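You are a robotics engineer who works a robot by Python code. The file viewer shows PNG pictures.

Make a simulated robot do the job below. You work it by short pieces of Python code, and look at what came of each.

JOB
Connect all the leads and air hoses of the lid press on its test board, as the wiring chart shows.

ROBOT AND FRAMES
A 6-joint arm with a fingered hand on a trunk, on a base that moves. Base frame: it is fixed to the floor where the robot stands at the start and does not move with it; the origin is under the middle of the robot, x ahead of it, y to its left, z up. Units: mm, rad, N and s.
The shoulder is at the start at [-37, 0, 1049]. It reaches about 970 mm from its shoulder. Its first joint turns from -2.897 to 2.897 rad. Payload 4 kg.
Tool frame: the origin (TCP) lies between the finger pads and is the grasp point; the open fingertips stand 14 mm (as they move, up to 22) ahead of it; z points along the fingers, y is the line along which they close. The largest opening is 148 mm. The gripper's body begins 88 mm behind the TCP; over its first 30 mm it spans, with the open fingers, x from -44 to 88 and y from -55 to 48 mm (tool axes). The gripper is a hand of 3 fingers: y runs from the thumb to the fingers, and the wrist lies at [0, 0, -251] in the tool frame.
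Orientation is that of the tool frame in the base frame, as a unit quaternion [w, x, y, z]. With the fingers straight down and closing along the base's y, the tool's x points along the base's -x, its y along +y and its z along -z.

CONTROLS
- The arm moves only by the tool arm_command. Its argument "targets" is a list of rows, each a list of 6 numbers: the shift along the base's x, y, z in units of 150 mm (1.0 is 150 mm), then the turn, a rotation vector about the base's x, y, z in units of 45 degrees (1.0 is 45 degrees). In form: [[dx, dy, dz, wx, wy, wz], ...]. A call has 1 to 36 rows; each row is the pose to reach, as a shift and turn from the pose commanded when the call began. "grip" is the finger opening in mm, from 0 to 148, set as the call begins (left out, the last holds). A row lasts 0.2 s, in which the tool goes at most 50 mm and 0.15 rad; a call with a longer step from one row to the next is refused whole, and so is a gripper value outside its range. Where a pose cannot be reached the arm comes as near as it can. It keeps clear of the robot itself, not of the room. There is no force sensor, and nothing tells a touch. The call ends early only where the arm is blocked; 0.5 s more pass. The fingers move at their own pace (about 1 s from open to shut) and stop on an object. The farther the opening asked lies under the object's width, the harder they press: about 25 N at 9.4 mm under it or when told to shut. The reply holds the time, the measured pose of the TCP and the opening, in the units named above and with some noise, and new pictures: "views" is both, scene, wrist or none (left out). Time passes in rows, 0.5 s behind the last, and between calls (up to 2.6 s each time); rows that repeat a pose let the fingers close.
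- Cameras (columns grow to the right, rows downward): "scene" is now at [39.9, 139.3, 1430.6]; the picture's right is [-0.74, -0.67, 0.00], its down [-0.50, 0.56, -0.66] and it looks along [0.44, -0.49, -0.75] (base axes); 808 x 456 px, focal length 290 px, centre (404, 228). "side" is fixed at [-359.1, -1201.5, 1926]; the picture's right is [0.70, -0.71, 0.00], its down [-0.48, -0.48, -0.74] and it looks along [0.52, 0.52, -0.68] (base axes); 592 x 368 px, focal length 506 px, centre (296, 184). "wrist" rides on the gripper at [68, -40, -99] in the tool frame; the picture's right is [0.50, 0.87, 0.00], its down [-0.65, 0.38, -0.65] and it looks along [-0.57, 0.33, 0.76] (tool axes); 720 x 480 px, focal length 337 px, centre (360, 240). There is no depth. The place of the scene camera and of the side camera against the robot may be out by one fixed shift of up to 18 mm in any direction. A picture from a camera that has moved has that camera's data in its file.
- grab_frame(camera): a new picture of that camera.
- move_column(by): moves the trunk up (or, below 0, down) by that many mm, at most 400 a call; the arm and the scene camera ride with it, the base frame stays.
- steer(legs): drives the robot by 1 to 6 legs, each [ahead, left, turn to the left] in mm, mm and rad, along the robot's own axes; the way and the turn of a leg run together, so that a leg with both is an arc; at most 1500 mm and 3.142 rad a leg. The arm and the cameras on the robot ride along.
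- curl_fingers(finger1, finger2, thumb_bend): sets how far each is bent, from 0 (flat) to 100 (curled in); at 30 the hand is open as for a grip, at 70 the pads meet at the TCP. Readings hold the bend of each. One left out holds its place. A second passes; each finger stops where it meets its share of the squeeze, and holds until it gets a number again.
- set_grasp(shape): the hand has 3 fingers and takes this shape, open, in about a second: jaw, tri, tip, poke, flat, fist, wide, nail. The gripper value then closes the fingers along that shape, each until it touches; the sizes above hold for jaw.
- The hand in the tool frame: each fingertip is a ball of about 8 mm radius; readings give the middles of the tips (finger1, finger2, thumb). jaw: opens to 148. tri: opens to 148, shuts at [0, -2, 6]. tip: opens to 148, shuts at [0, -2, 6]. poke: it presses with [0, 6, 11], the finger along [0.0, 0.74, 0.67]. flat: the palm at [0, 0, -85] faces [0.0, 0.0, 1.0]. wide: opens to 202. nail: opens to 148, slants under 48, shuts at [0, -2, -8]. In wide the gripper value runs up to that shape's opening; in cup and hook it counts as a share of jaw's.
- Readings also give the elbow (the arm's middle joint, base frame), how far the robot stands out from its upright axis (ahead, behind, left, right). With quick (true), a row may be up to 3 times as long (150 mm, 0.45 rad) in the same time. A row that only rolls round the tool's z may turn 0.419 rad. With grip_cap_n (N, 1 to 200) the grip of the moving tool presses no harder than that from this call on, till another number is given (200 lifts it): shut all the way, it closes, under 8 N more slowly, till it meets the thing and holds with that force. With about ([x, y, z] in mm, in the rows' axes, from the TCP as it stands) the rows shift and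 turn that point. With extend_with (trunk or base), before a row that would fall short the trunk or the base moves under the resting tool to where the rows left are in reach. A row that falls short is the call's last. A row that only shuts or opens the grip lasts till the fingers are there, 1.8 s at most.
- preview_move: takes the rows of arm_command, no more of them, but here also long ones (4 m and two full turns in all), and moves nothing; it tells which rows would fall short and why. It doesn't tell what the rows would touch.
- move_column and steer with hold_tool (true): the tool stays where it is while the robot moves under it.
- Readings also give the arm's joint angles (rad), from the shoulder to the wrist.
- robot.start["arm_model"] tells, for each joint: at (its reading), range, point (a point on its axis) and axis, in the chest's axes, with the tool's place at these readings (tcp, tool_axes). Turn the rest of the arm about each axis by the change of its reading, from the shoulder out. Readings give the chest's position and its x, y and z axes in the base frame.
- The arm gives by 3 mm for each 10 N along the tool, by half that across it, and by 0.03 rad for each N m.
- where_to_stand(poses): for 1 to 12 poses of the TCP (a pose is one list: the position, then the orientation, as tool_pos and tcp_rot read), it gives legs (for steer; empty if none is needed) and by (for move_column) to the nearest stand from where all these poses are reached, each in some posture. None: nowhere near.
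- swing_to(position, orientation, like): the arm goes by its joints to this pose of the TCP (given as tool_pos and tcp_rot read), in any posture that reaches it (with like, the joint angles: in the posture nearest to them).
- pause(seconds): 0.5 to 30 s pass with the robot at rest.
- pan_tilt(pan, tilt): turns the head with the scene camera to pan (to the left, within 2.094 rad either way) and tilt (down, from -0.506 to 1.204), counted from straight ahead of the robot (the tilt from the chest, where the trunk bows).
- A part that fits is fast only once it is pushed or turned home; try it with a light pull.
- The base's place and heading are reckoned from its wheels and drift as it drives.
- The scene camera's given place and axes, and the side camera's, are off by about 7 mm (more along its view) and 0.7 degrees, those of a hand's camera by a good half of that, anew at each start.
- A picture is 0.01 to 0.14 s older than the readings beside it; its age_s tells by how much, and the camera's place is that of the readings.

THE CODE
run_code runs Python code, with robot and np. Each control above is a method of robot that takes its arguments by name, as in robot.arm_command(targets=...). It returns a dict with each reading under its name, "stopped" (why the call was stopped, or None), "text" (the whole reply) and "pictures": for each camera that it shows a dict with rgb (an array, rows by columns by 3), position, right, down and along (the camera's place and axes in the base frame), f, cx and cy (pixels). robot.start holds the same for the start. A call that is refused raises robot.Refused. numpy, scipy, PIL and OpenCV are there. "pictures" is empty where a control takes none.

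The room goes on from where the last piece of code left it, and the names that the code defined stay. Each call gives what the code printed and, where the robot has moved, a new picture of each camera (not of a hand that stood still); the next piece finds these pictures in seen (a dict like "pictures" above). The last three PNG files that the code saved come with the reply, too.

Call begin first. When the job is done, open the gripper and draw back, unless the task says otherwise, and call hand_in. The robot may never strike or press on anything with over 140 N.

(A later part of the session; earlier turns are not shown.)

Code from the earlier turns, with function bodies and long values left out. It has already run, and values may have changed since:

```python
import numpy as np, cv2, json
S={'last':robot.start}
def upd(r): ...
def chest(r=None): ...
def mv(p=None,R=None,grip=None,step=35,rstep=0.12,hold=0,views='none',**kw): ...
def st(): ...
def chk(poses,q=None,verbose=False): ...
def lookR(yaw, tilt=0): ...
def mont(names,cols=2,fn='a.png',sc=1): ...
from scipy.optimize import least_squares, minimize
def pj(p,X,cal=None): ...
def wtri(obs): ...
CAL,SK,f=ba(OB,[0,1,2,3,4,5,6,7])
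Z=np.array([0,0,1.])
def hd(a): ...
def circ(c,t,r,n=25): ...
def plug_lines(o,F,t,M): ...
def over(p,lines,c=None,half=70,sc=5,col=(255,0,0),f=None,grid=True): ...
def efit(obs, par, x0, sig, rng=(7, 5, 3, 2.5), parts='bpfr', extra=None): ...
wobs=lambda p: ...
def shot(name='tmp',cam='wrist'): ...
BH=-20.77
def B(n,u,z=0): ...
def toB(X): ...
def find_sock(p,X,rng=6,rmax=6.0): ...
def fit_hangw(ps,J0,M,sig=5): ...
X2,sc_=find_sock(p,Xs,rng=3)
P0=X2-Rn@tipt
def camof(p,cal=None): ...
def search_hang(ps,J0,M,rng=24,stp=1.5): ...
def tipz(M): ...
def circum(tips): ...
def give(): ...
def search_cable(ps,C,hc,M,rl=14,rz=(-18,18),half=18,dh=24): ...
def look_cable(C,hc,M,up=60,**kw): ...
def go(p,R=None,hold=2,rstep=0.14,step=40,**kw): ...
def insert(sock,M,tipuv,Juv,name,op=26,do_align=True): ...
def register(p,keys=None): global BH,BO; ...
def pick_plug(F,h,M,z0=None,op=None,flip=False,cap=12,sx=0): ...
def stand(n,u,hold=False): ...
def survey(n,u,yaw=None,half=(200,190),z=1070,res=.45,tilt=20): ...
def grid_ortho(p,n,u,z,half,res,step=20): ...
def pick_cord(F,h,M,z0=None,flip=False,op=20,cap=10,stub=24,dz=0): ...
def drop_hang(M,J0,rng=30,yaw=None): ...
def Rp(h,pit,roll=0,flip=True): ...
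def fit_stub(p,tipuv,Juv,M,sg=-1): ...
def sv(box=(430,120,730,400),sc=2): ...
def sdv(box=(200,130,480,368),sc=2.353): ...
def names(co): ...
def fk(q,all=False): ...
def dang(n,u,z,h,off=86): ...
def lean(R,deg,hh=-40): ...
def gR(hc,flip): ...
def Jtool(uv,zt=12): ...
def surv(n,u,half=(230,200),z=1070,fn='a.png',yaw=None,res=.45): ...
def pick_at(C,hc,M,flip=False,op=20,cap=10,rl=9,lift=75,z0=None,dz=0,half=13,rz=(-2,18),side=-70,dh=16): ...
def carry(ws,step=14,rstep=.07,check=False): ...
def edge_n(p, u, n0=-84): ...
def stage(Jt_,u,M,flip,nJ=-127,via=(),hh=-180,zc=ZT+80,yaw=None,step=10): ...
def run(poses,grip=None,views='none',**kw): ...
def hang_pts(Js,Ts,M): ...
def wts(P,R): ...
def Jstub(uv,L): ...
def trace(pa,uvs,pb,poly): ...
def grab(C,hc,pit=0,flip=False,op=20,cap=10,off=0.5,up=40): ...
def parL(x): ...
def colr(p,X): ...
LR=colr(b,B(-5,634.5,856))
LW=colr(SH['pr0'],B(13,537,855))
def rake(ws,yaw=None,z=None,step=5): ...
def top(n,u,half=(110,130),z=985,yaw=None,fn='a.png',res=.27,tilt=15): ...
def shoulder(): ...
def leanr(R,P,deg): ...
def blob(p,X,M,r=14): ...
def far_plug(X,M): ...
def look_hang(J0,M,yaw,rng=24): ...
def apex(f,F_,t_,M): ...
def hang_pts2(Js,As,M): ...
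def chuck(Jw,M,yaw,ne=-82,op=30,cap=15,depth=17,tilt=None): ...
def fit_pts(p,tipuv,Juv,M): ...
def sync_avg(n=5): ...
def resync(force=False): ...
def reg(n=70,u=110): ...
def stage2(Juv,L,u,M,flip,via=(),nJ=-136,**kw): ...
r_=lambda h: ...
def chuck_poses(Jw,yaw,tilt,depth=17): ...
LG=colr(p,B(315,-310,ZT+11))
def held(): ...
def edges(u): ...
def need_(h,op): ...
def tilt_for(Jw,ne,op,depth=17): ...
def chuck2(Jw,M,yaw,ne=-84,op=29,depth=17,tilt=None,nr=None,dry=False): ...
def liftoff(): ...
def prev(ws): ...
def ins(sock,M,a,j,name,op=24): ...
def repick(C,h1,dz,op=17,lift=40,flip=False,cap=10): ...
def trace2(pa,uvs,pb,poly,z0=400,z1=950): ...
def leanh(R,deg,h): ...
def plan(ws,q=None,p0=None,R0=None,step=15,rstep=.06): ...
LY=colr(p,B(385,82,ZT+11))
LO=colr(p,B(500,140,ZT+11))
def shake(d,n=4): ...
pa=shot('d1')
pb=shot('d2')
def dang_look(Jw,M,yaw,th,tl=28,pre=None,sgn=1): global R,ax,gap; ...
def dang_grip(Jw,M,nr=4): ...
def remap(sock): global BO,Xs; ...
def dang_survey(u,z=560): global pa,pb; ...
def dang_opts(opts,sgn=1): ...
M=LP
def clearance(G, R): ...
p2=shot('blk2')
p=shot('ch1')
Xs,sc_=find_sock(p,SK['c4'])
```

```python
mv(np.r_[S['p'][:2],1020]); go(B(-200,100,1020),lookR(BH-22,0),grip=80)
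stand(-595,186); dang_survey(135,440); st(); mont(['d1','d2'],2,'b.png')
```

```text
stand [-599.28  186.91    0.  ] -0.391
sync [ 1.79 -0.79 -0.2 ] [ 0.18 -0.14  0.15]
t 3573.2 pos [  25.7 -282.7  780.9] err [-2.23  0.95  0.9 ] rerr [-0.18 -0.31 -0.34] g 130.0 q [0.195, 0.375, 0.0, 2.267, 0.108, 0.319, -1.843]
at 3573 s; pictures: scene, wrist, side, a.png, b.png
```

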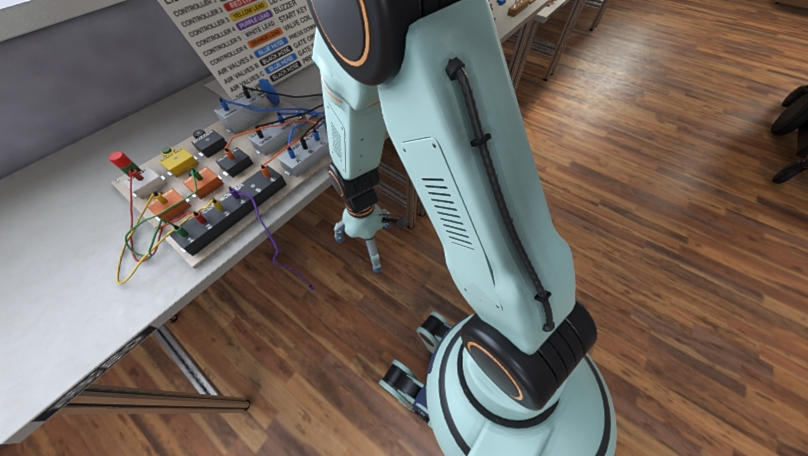

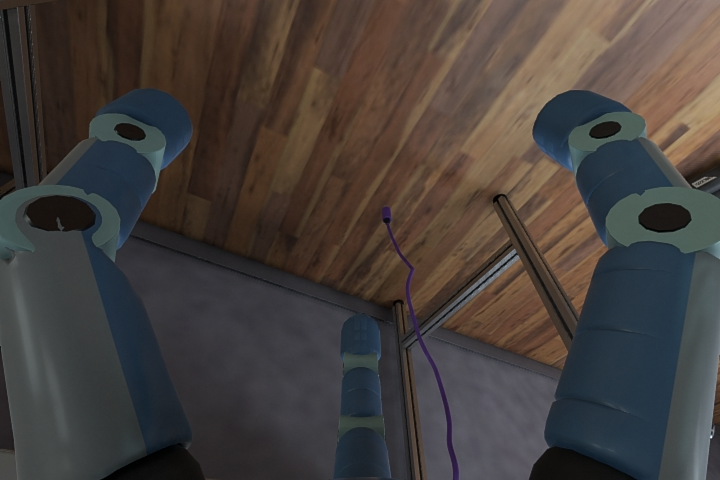

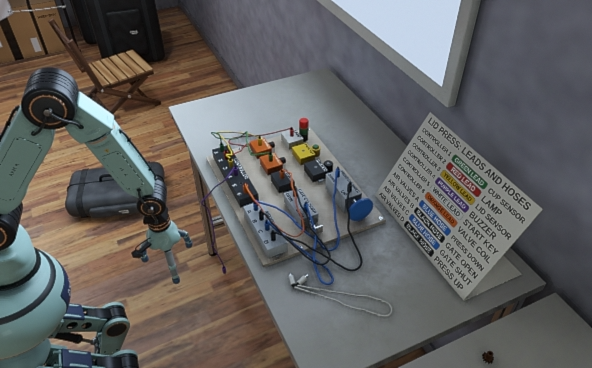

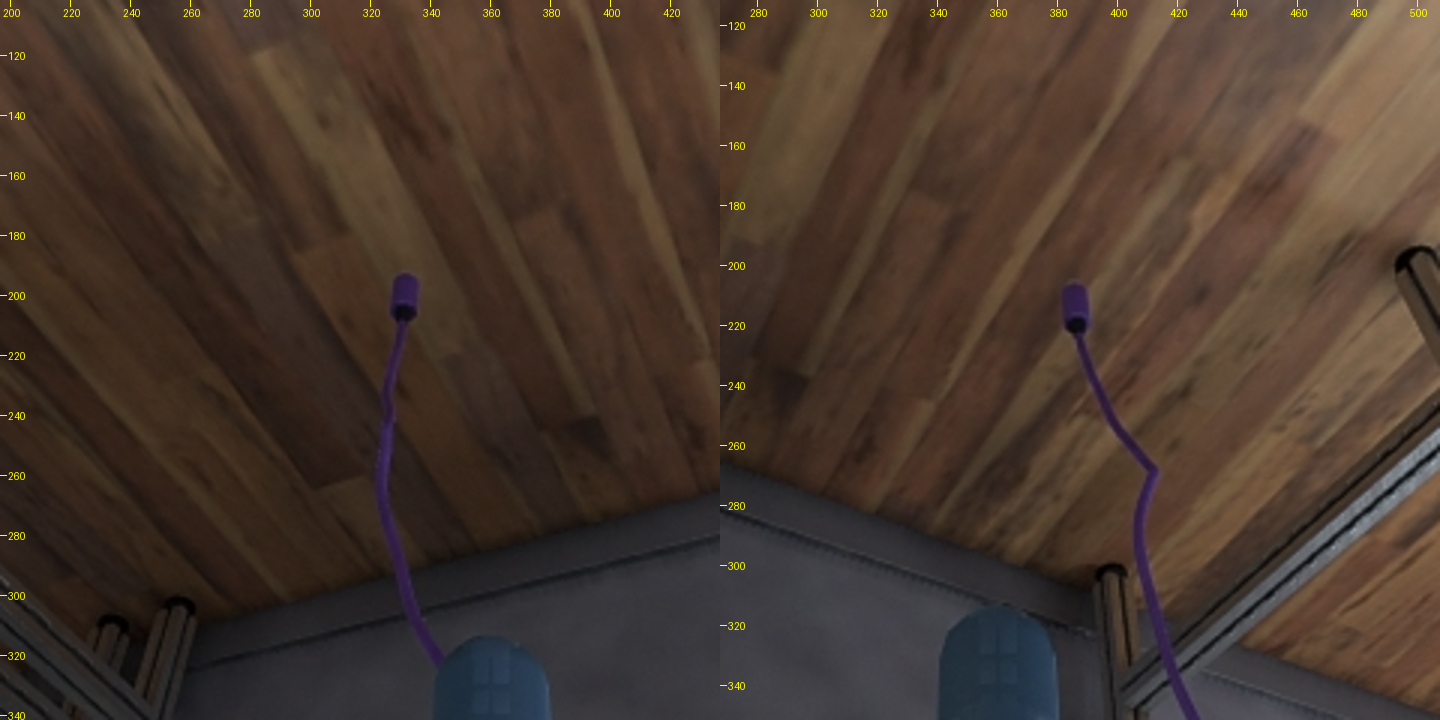

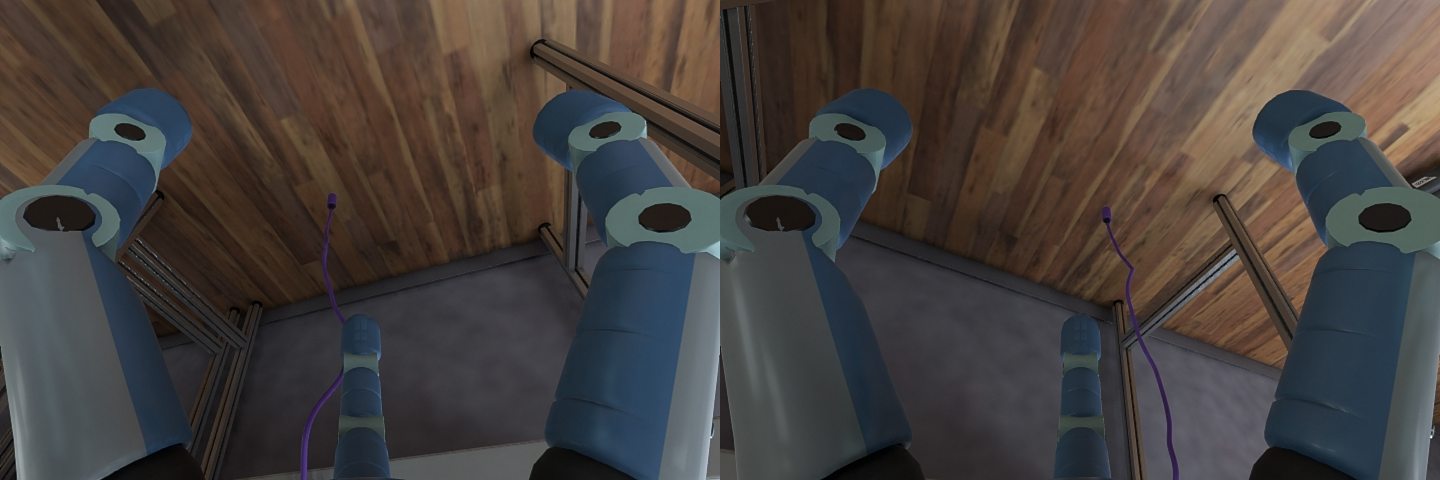

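```python
Jw,e=wtri([(pa,330.8,208.3),(pb,386.3,222.3)]); print(toB(Jw),e)
cord=trace2(pb,[(390,232),(395,244),(402,257),(412,268.5),(407,287),(410,307),(417,330),(428,355),(440,385)],pa,[(330.8,208.3),(328.5,220),(326,232),(326,241),(323.5,258),(323.5,268),(328,288),(334,307),(343,323),(352,345),(343,373),(325,397)],z0=400,z1=900)
dang_opts([(-45,98,30),(-45,80,30),(-30,110,30),(0,120,28),(-60,90,30)],1)
```

```text
[-83.72 124.59 482.77] [[0.1, 0.4], [0.2, -0.4]]
(390, 232) [-88.31 123.63 510.5 ] 0.1
(395, 244) [-94.23 122.03 541.  ] 0.0
(402, 257) [-100.5   118.43  570.  ] 0.1
(412, 268.5) [-109.12  112.77  595.  ] 0.1
(407, 287) [-100.77  117.61  619.5 ] 0.0
(410, 307) [-96.23 113.85 643.5 ] 0.2
(417, 330) [-93.75 107.01 669.5 ] 0.2
(428, 355) [-92.43  96.82 695.  ] 0.0
(440, 385) [-89.94  86.25 722.5 ] 0.2
-45 98 0.32 0.14 [-0.33  1.49  0.    0.99 -0.86  0.79  0.76] wrist [-102.   -3.  689.] cord r/ang/z [(21, 198, -32), (36, 203, -60), (47, 206, -87), (56, 211, -112), (71, 199, -131)]
-45 80 0.32 0.31 [-0.31  1.6   0.    0.71 -0.62  1.02  0.46] wrist [-61.  -3. 689.] cord r/ang/z [(23, 216, -32), (39, 221, -58), (52, 224, -85), (64, 229, -108), (76, 218, -128)]
-30 110 0.32 0.18 [-0.33  1.44  0.    1.14 -1.08  0.67  0.75] wrist [-128.    3.  689.] cord r/ang/z [(21, 200, -33), (34, 205, -61), (44, 207, -89), (51, 212, -115), (68, 201, -132)]
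0 120 0.31 0.24 [-0.31  1.4   0.    1.26 -1.27  0.56  0.42] wrist [-144.   20.  693.] cord r/ang/z [(19, 220, -34), (30, 225, -63), (39, 227, -91), (43, 231, -118), (60, 220, -135)]
-60 90 0.32 0.17 [-0.32  1.53  0.    0.88 -0.75  0.89  0.88] wrist [-84.  -5. 689.] cord r/ang/z [(22, 191, -32), (37, 196, -59), (50, 199, -86), (60, 204, -111), (73, 193, -129)]
at 3573 s; pictures: none, as the robot has not moved
```

```python
yw=-35; th=108
Ry_=lookR(BH+yw,0)
pre=[(B(-270,120,760),lookR(BH,0)),(B(-240,40,620),leanh(Ry_,18,BH+95))]
R=leanh(Ry_,30,BH+th); ax=R[:,2]; G=Jw-Z*18-ax*7.5; gap=R@np.array([-.866,-.5,0])
ws=pre+[(G-ax*70-gap*45-hd(BH)*15,R),(G-ax*5-gap*60-hd(BH)*5,R),(G,R)]
for k in range(1,len(ws)+1):
    c=chk(plan(ws[:k])); t_,Rt,pts,axs=fk(c[2],True); cc,C_=chest(); W=toB(cc+C_@pts[5]); E=toB(cc+C_@pts[3])
    print(toB(ws[k-1][0]).round(),'%.2f %.2f'%c[:2],c[2].round(2),'W',W.round(),'E',E.round(),'n at z830',round(W[0]+(E[0]-W[0])*(830-W[2])/(E[2]-W[2])))
```

```text
[-270.  120.  760.] 0.27 0.11 [-0.2   0.43  0.    2.28 -0.13  0.26 -0.74] W [-270.  120. 1011.] E [-392.  153. 1335.] n at z830 -202
[-240.   40.  620.] 0.27 0.24 [-0.51  0.92  0.    1.89 -0.92  0.48  0.94] W [-247.  -37.  859.] E [-320.   35. 1191.] n at z830 -240
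[-105.   48.  511.] 0.27 0.24 [-0.46  1.36  0.    1.19 -0.96  0.76  0.83] W [-144.  -71.  728.] E [-294.   25. 1027.] n at z830 -195
[-83.  66. 448.] 0.27 0.24 [-0.41  1.57  0.    0.89 -0.91  0.79  0.7 ] W [-122.  -53.  665.] E [-301.   42.  948.] n at z830 -226
[-85. 121. 471.] 0.27 0.24 [-0.33  1.45  0.    1.12 -1.04  0.69  0.79] W [-124.    2.  689.] E [-280.   70.  991.] n at z830 -197
at 3573 s; pictures: none, as the robot has not moved
```

```python
J0=Jw.copy()
Jw=dang_look(Jw,M,BH+yw,BH+th,tl=30,pre=pre); print(toB(Jw),toB(J0)); st()
```

```text
every row is in reach
fingertips at the last pose, as now bent (base frame): [[279.0, -161.0, 432.0], [288.0, -270.0, 495.0], [174.0, -221.0, 471.0]]
sync [-0.64 -0.5  -0.28] [-0.05  0.19  0.04]
J [ 247.07 -220.66  485.38] B [-83.75 126.67 485.38] lean [0.03 0.73] score [np.float32(16.2), np.float32(18.3)]
[-83.75 126.67 485.38] [-83.72 124.59 482.77]
t 3583.5 pos [ 269.5 -163.3  448.5] err [-0.22  0.98  0.51] rerr [-0.  0.  0.] g 48.9 q [-0.417, 1.576, 0.0, 0.894, -0.909, 0.792, 0.703]
at 3584 s; pictures: scene, wrist, side, a.png
```

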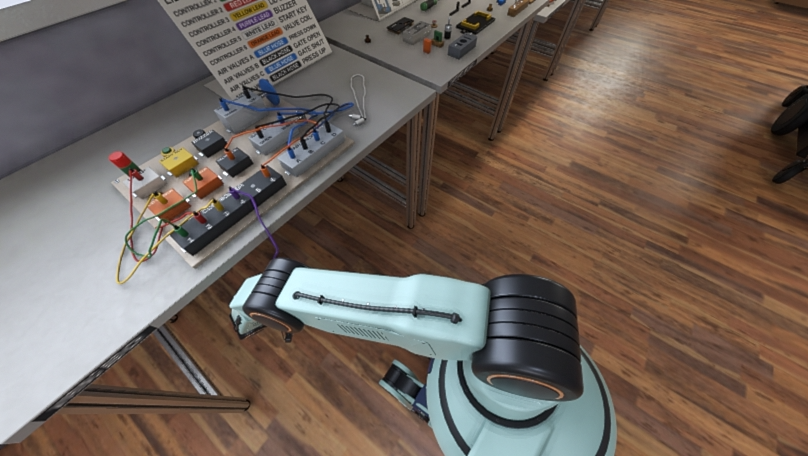

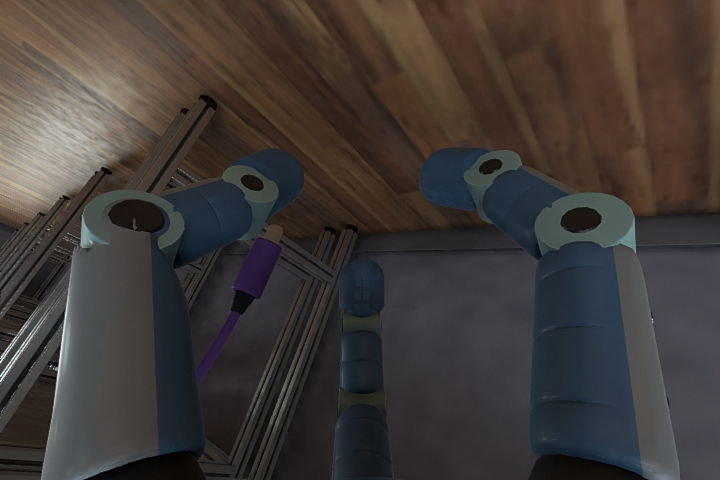

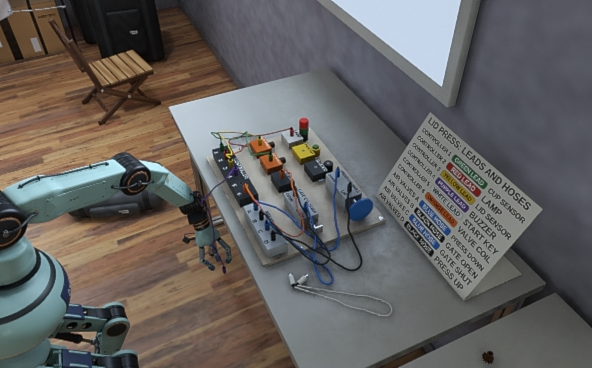

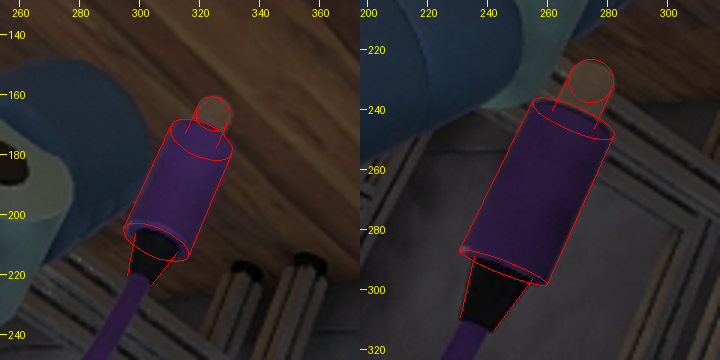

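```python
dang_grip(Jw,M,7); st()
```

```text
barrel centre in tool [ 0.43 -0.02  7.71]
[[9.3, 5.6, 4.0], [-10.6, 7.0, 4.4], [-0.7, -14.7, 5.0]] [-1.19 -1.85]
[[4.8, 2.3, 6.3], [-8.7, 5.3, 7.3], [-0.2, -10.4, 6.5]]
t 3614.6 pos [ 247.  -215.1  474. ] err [-0.24  1.62  0.4 ] rerr [-0.  0.  0.] g 0.0 q [-0.33, 1.442, 0.0, 1.134, -1.045, 0.691, 0.792]
at 3615 s; pictures: scene, wrist, side, a.png
```

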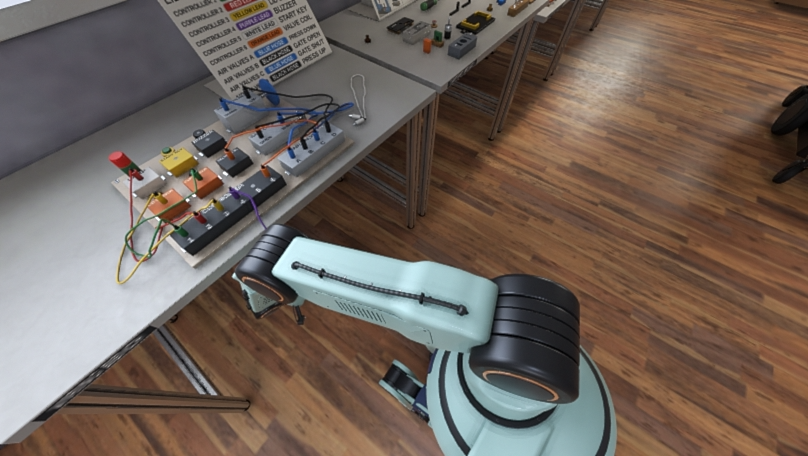

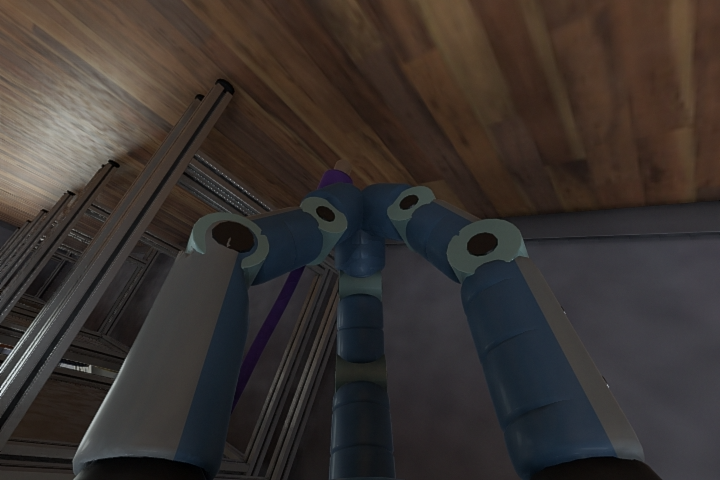

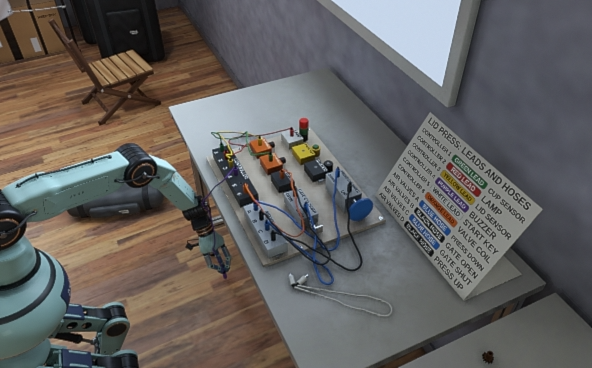

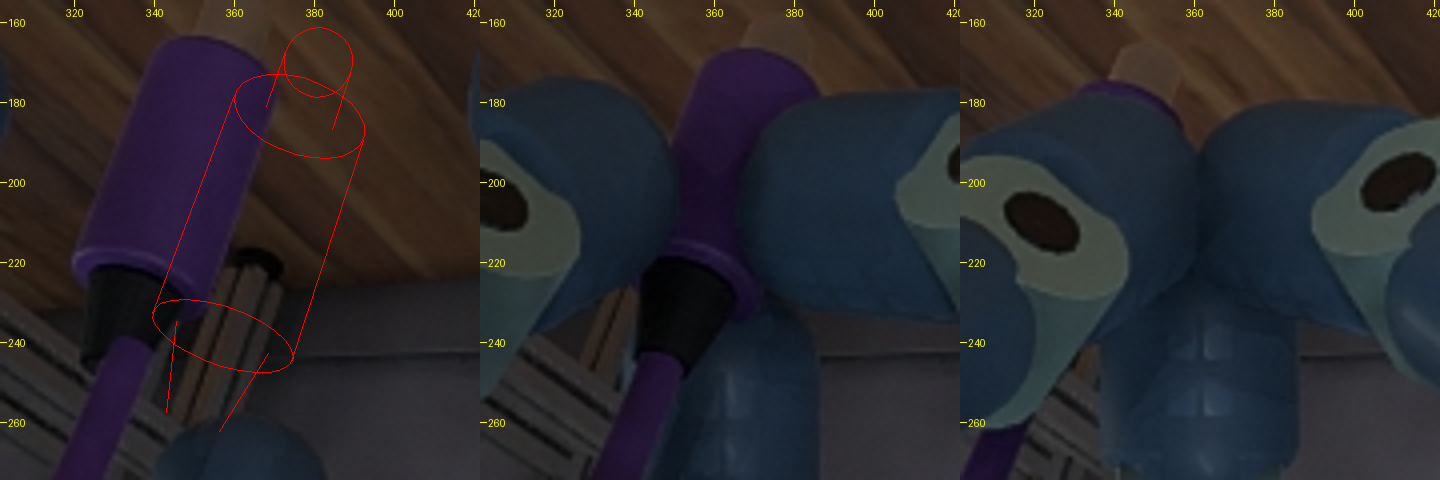

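```python
mv(grip=50,hold=6); upd(robot.pause(seconds=4)); p=shot('d5'); upd(robot.pause(seconds=.7)); p2=shot('d6')
b=shot('sd','side'); a=shot('sc','scene')
mont([p['rgb'],p2['rgb']],2,'a.png'); mont([over(b,[],c=(215,230),half=60,sc=6),over(a,[],c=(275,270),half=60,sc=6)],2,'b.png')
```

```text
at 3624 s; pictures: scene, wrist, side, a.png, b.png
```

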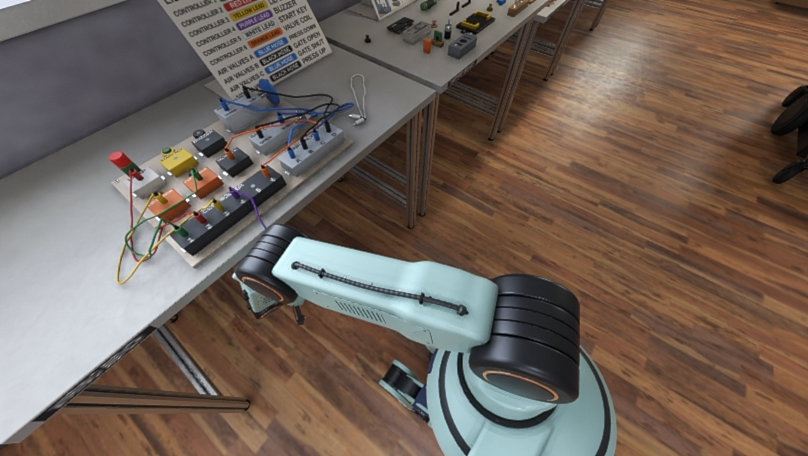

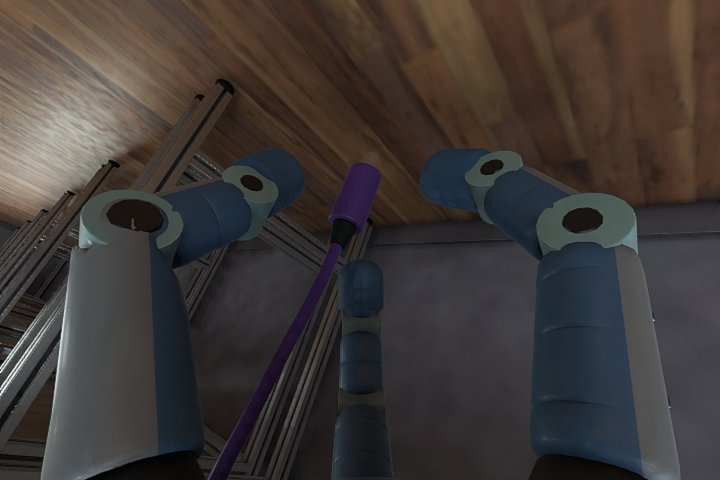

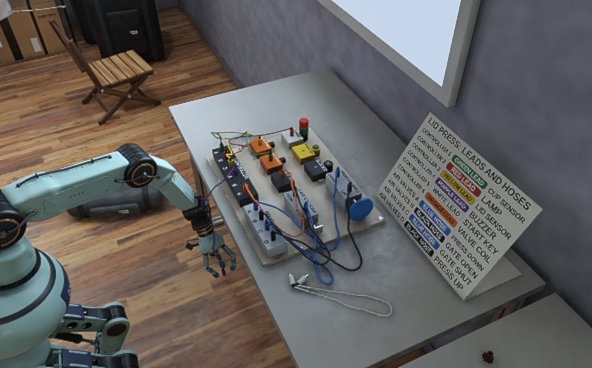

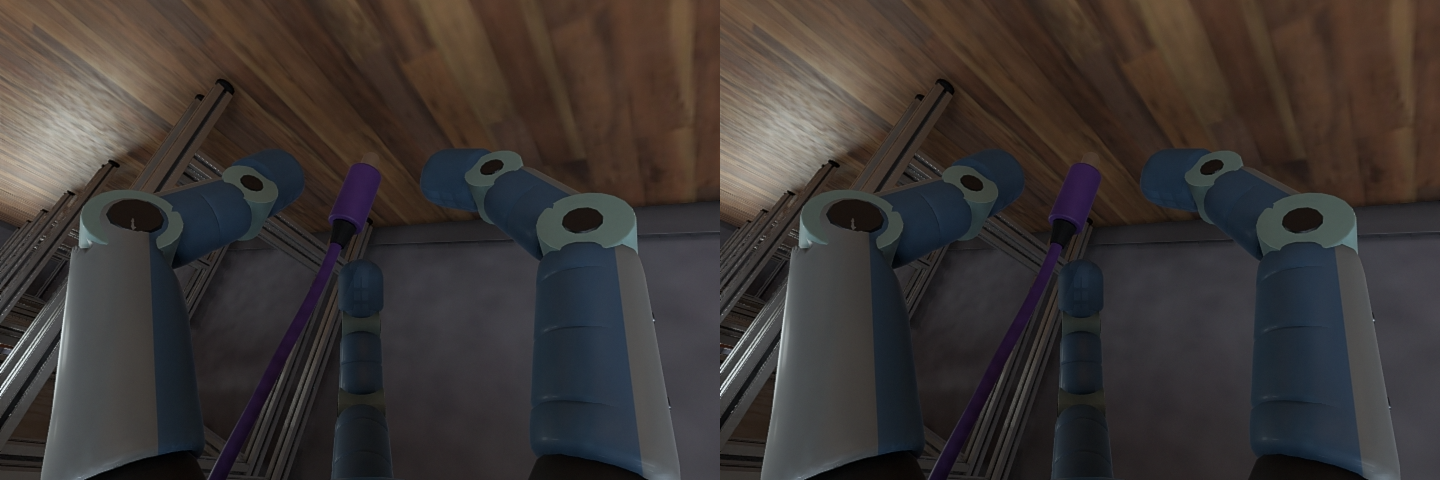

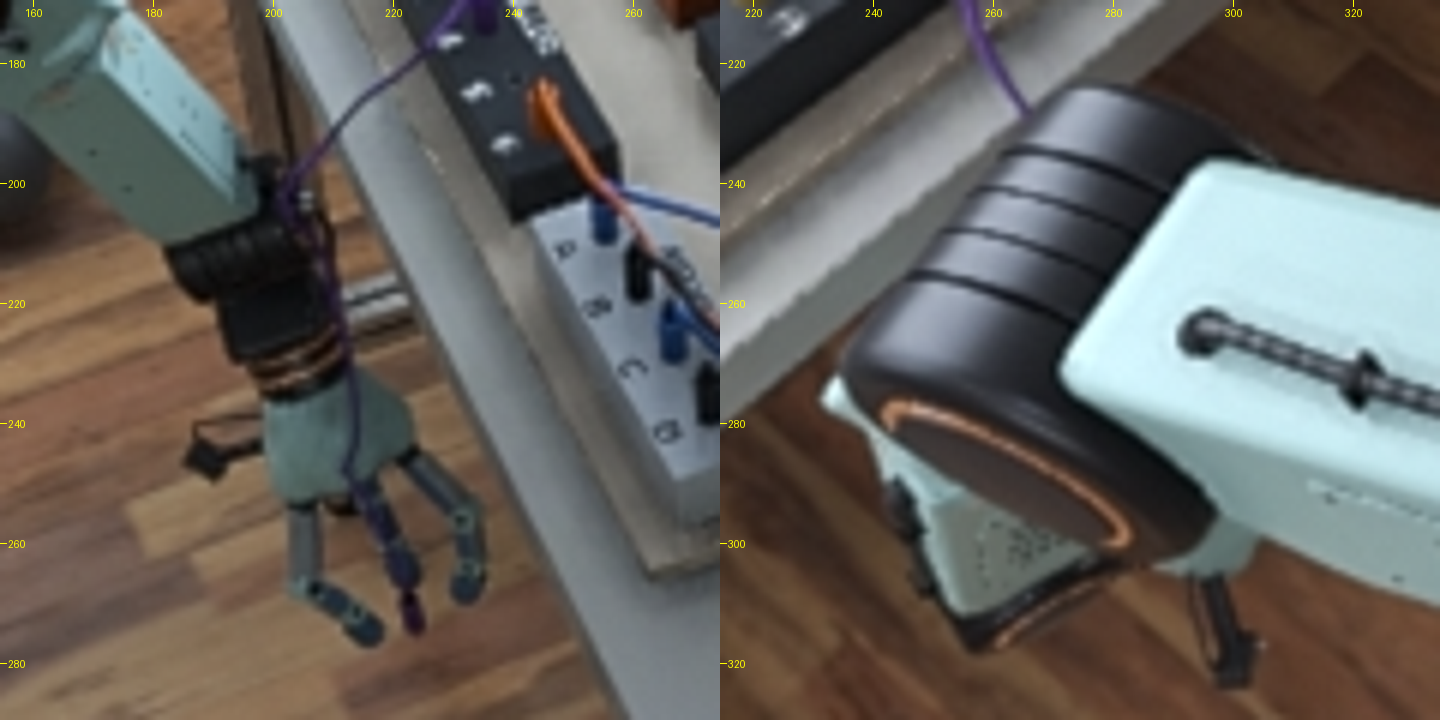

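```python
def fit1(p,Juv,tipuv,M,J0):
    f=least_squares(lambda x:np.r_[pj(p,x)-Juv,pj(p,x-Z*(35+M['pl']-M['pr']))-tipuv,(x-J0)/30],J0); 
    x,e_=efit([wobs(p)],lambda x:(np.array(x),-Z,M),f.x-Z*35,[3,3,3],parts='bfr'); return f.x,x+Z*35
J1,J2=fit1(p2,(338.5,245),(369.5,160),M,Jw)
for J in (Jw,J1,J2): print(toB(J),S['R'].T@(J-Z*18-S['p']))
mont([over(p2,plug_lines(camof(p2)[0],J2-Z*35,-Z,M),c=(355,205),half=60,sc=6)],1)
```

```text
[-83.75 126.67 485.38] [-0.3   0.03  7.36]
[-86.1  133.   479.23] [-1.27 -4.3  15.34]
[-86.37 132.72 479.49] [-1.07 -4.45 14.94]
at 3624 s; pictures: a.png
```

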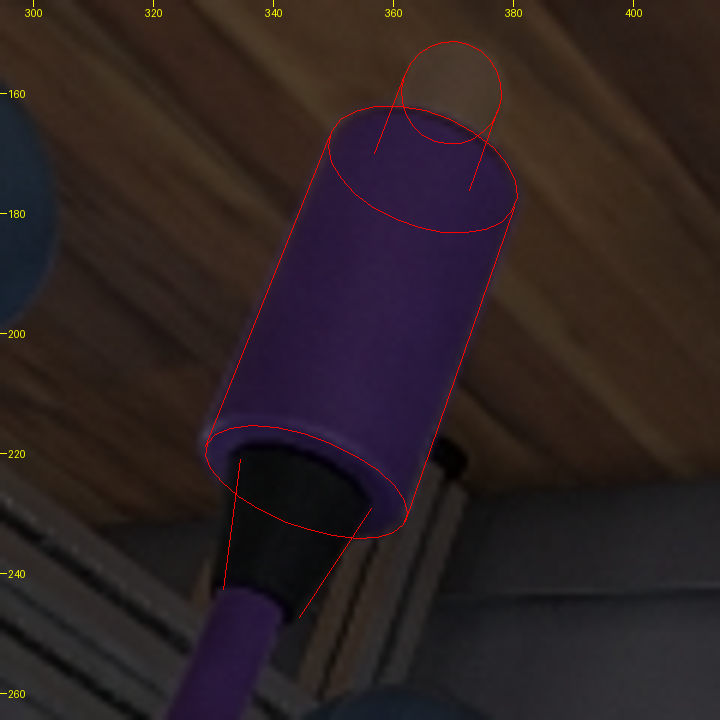

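```python
R=leanh(Ry_,34,BH+108); ax=R[:,2]; gap=R@np.array([-.866,-.5,0]); G=J2-Z*18-ax*7.5
mv(G-gap*18-ax*8,R,step=4,rstep=.02,hold=4); upd(robot.pause(seconds=4)); resync(); a=shot('oh1')
mv(G-gap*50+ax*5,R,step=5,hold=5); resync(); b=shot('oh2')
J1=search_hang([a,b],J2,M,10); J3,ims=fit_hangw([a,b],J1,M); mont(ims)
```

```text
J [ 244.45 -218.37  481.8 ] B [-87.02 125.49 481.8 ] lean [0.62 0.9 ] score [np.float32(12.8), np.float32(15.5)]
at 3632 s; pictures: scene, wrist, side, a.png
```

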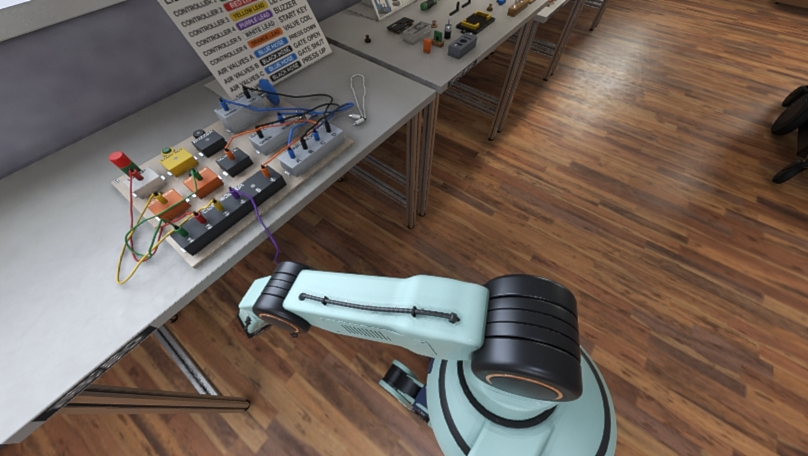

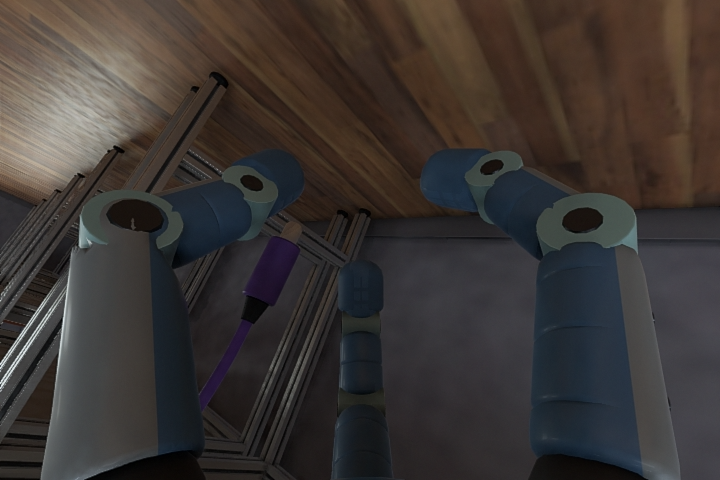

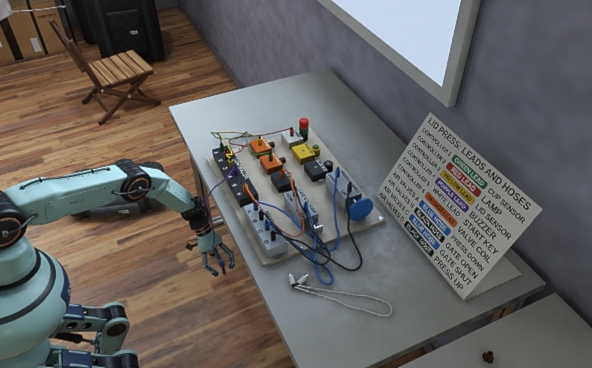

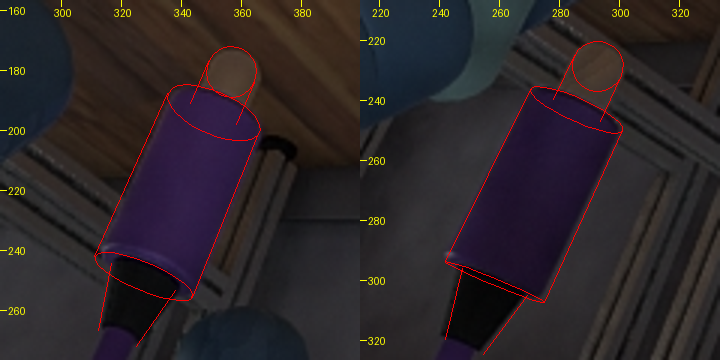

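```python
Jw=J3
R=leanh(Ry_,35,BH+104); ax=R[:,2]; gap=R@np.array([-.866,-.5,0]); G=Jw-Z*20-ax*7.5
mv(G-gap*40,R,step=5,rstep=.03,hold=1); mv(G-gap*15,step=4); mv(G,step=2.5,hold=5); upd(robot.pause(seconds=3)); p=shot('d5'); upd(robot.pause(seconds=.6)); p2=shot('d6')
mont([over(q,plug_lines(camof(q)[0],Jw-Z*35,-Z,M),c=(355,205),half=70,sc=5) for q in (p,p2)],2)
```

```text
at 3641 s; pictures: scene, wrist, side, a.png
```

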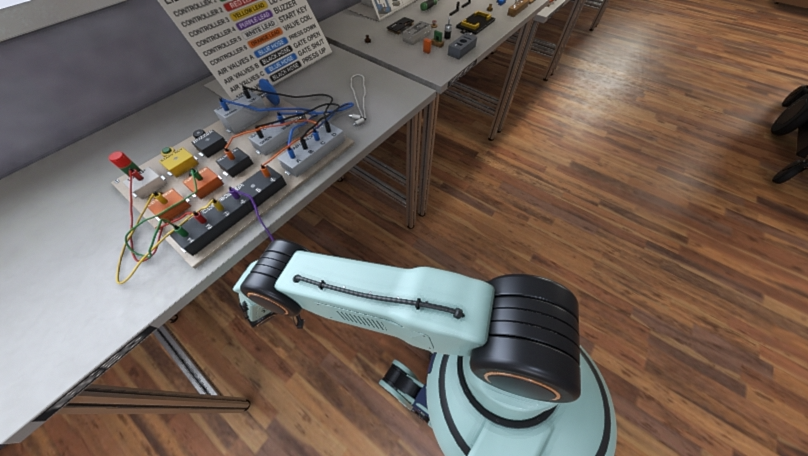

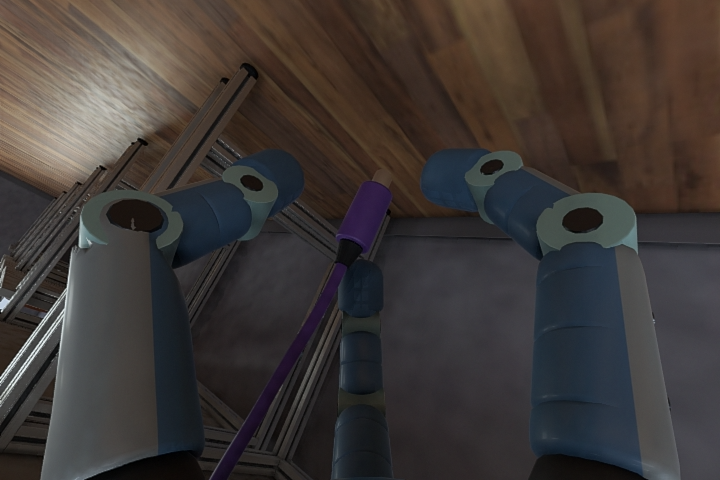

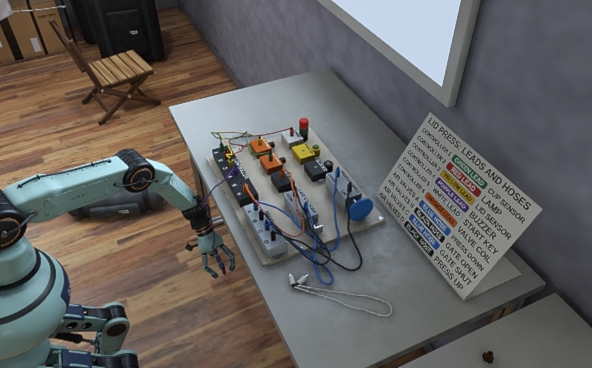

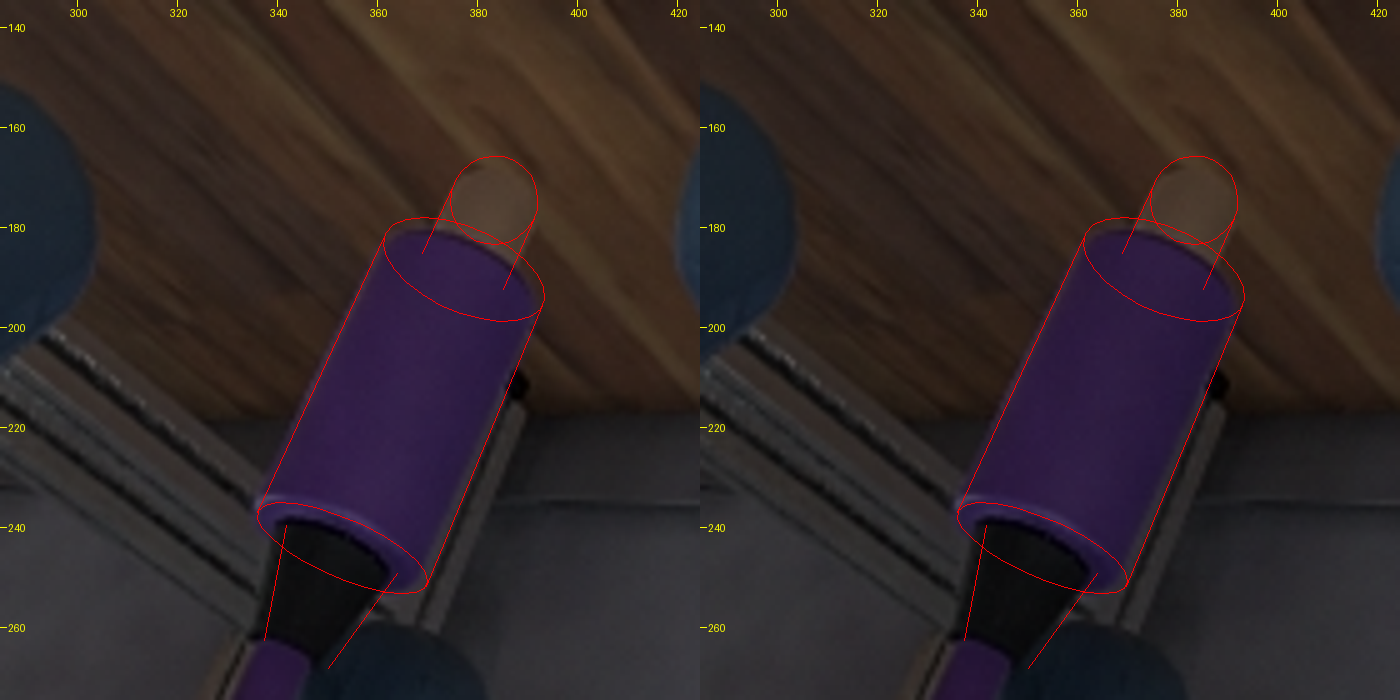

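```python
J1,J2=fit1(p2,(341.5,264),(382,176.5),M,Jw)
for J in (Jw,J1,J2): print(toB(J),S['R'].T@(J-Z*20-S['p']))
print(toB(camof(p2)[0]))
b=shot('sd','side')
mont([over(p2,plug_lines(camof(p2)[0],J2-Z*35,-Z,M),c=(355,215),half=60,sc=6),over(b,[],c=(215,240),half=45,sc=8)],2)
```

```text
[-87.02 125.49 481.8 ] [-0.  -0.   7.5]
[-85.09 128.77 480.63] [-2.48  0.62 10.54]
[-85.09 128.51 480.81] [-2.39  0.69 10.26]
[-166.34   32.45  513.85]
at 3641 s; pictures: a.png
```

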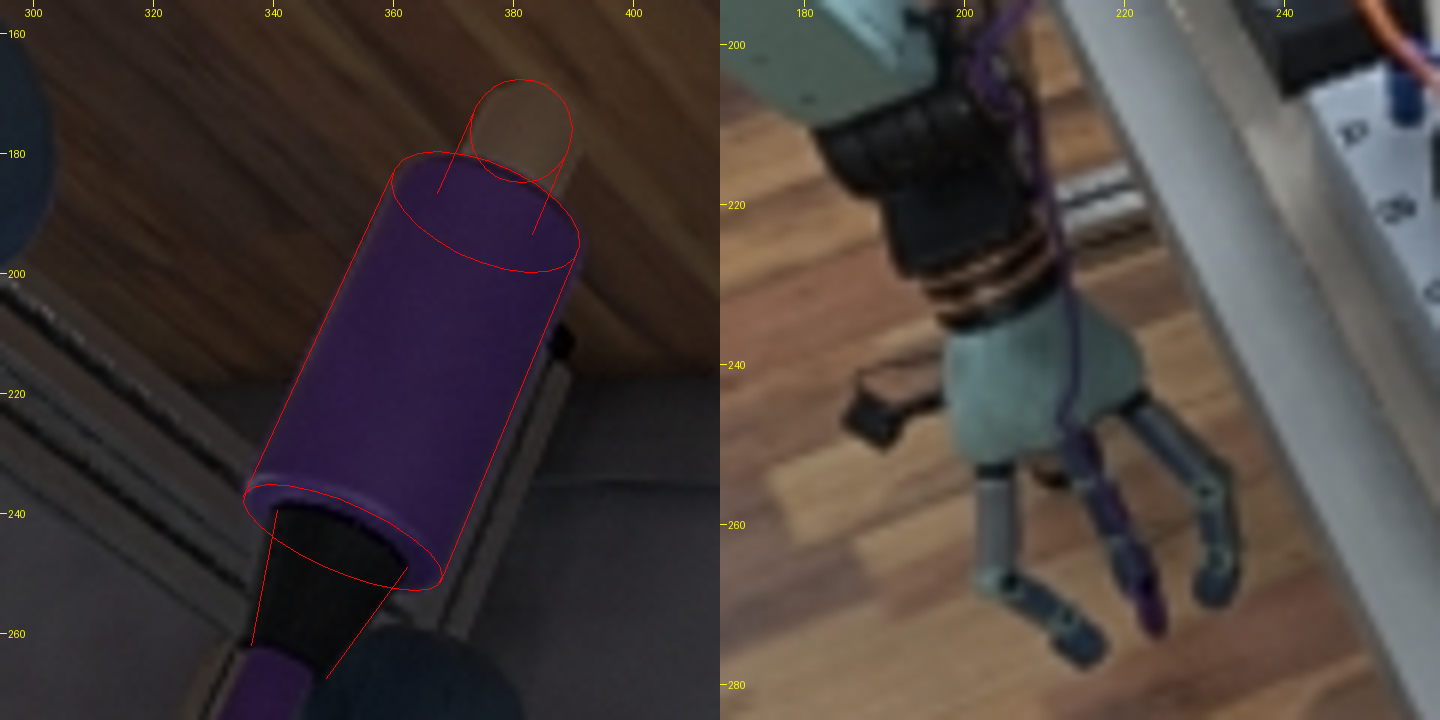

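```python
Jw=J2; G=Jw-Z*20-ax*7.5; mv(G,step=2,hold=3)
for g in (26,20,16,0): mv(grip=g,hold=4,grip_cap_n=15)
ims=[over(shot('ch0'),[],c=(362,215),half=60,sc=4)]; c=circum(S['last']['fingertips']); print(S['last']['fingertips'],c,S['last']['grip_width'])
if np.linalg.norm(c)<3 and S['last']['grip_width']>8:
    for k in range(2):
        mv(grip=14,hold=2); mv(grip=0,hold=4,grip_cap_n=20); print(S['last']['fingertips'],S['last']['grip_width']); ims.append(over(shot('ch0'),[],c=(362,215),half=60,sc=4))
mont(ims,3)
```

```text
[[10.0, 5.9, 4.0], [-9.4, 6.1, 4.2], [-0.1, -13.5, 3.7]] [ 0.23 -1.35] 16.6
[[9.8, 5.8, 3.9], [-10.3, 5.4, 3.7], [0.3, -12.8, 3.4]] 16.7
[[10.6, 5.5, 3.9], [-10.2, 4.7, 3.5], [-0.6, -12.9, 3.8]] 16.4
at 3653 s; pictures: scene, wrist, side, a.png
```

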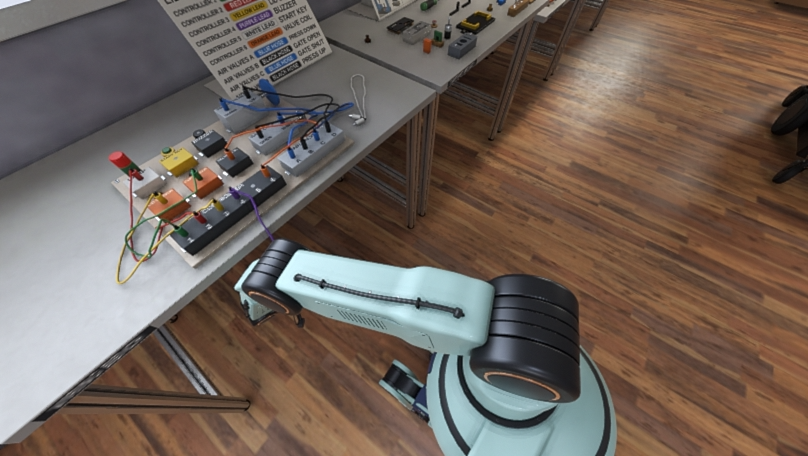

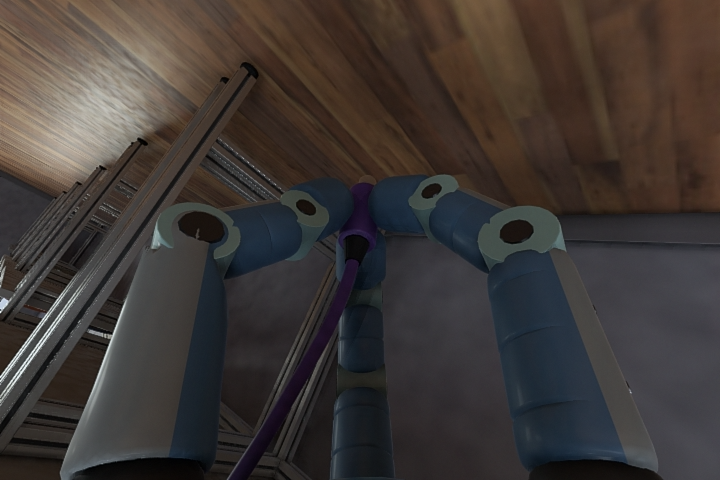

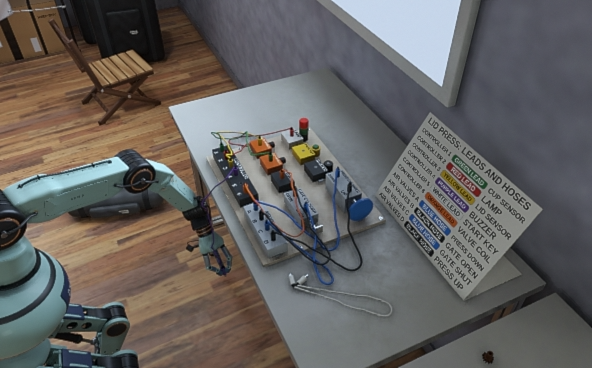

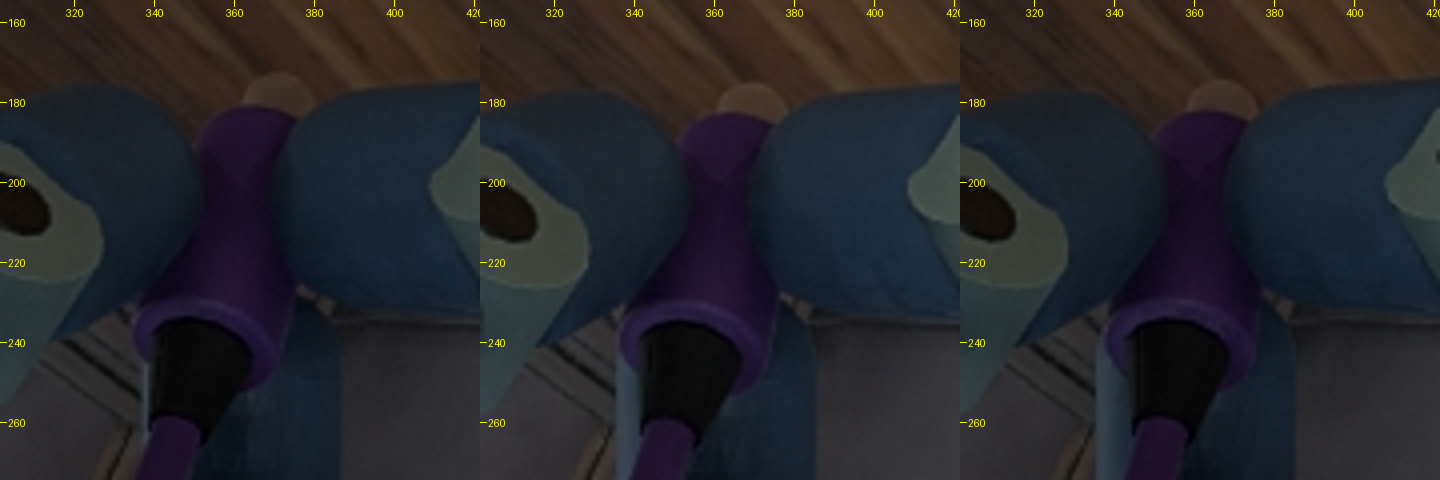

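```python
ims=[]
for k in range(9):
    mv(grip=14,hold=2); mv(grip=0,hold=4,grip_cap_n=22)
    if k%3==2: print(S['last']['fingertips'],S['last']['grip_width']); ims.append(over(shot('ch0'),[],c=(362,215),half=60,sc=4))
    if S['last']['grip_width']<8: break
mont(ims,3)
```

```text
[[10.2, 6.3, 3.0], [-10.5, 6.2, 3.8], [0.2, -12.6, 3.4]] 16.6
[[10.1, 5.9, 4.2], [-10.1, 6.7, 3.1], [-0.3, -11.4, 4.5]] 15.8
[[11.0, 5.5, 3.1], [-10.5, 5.6, 4.4], [0.7, -12.1, 3.9]] 17.1
at 3679 s; pictures: scene, wrist, side, a.png
```

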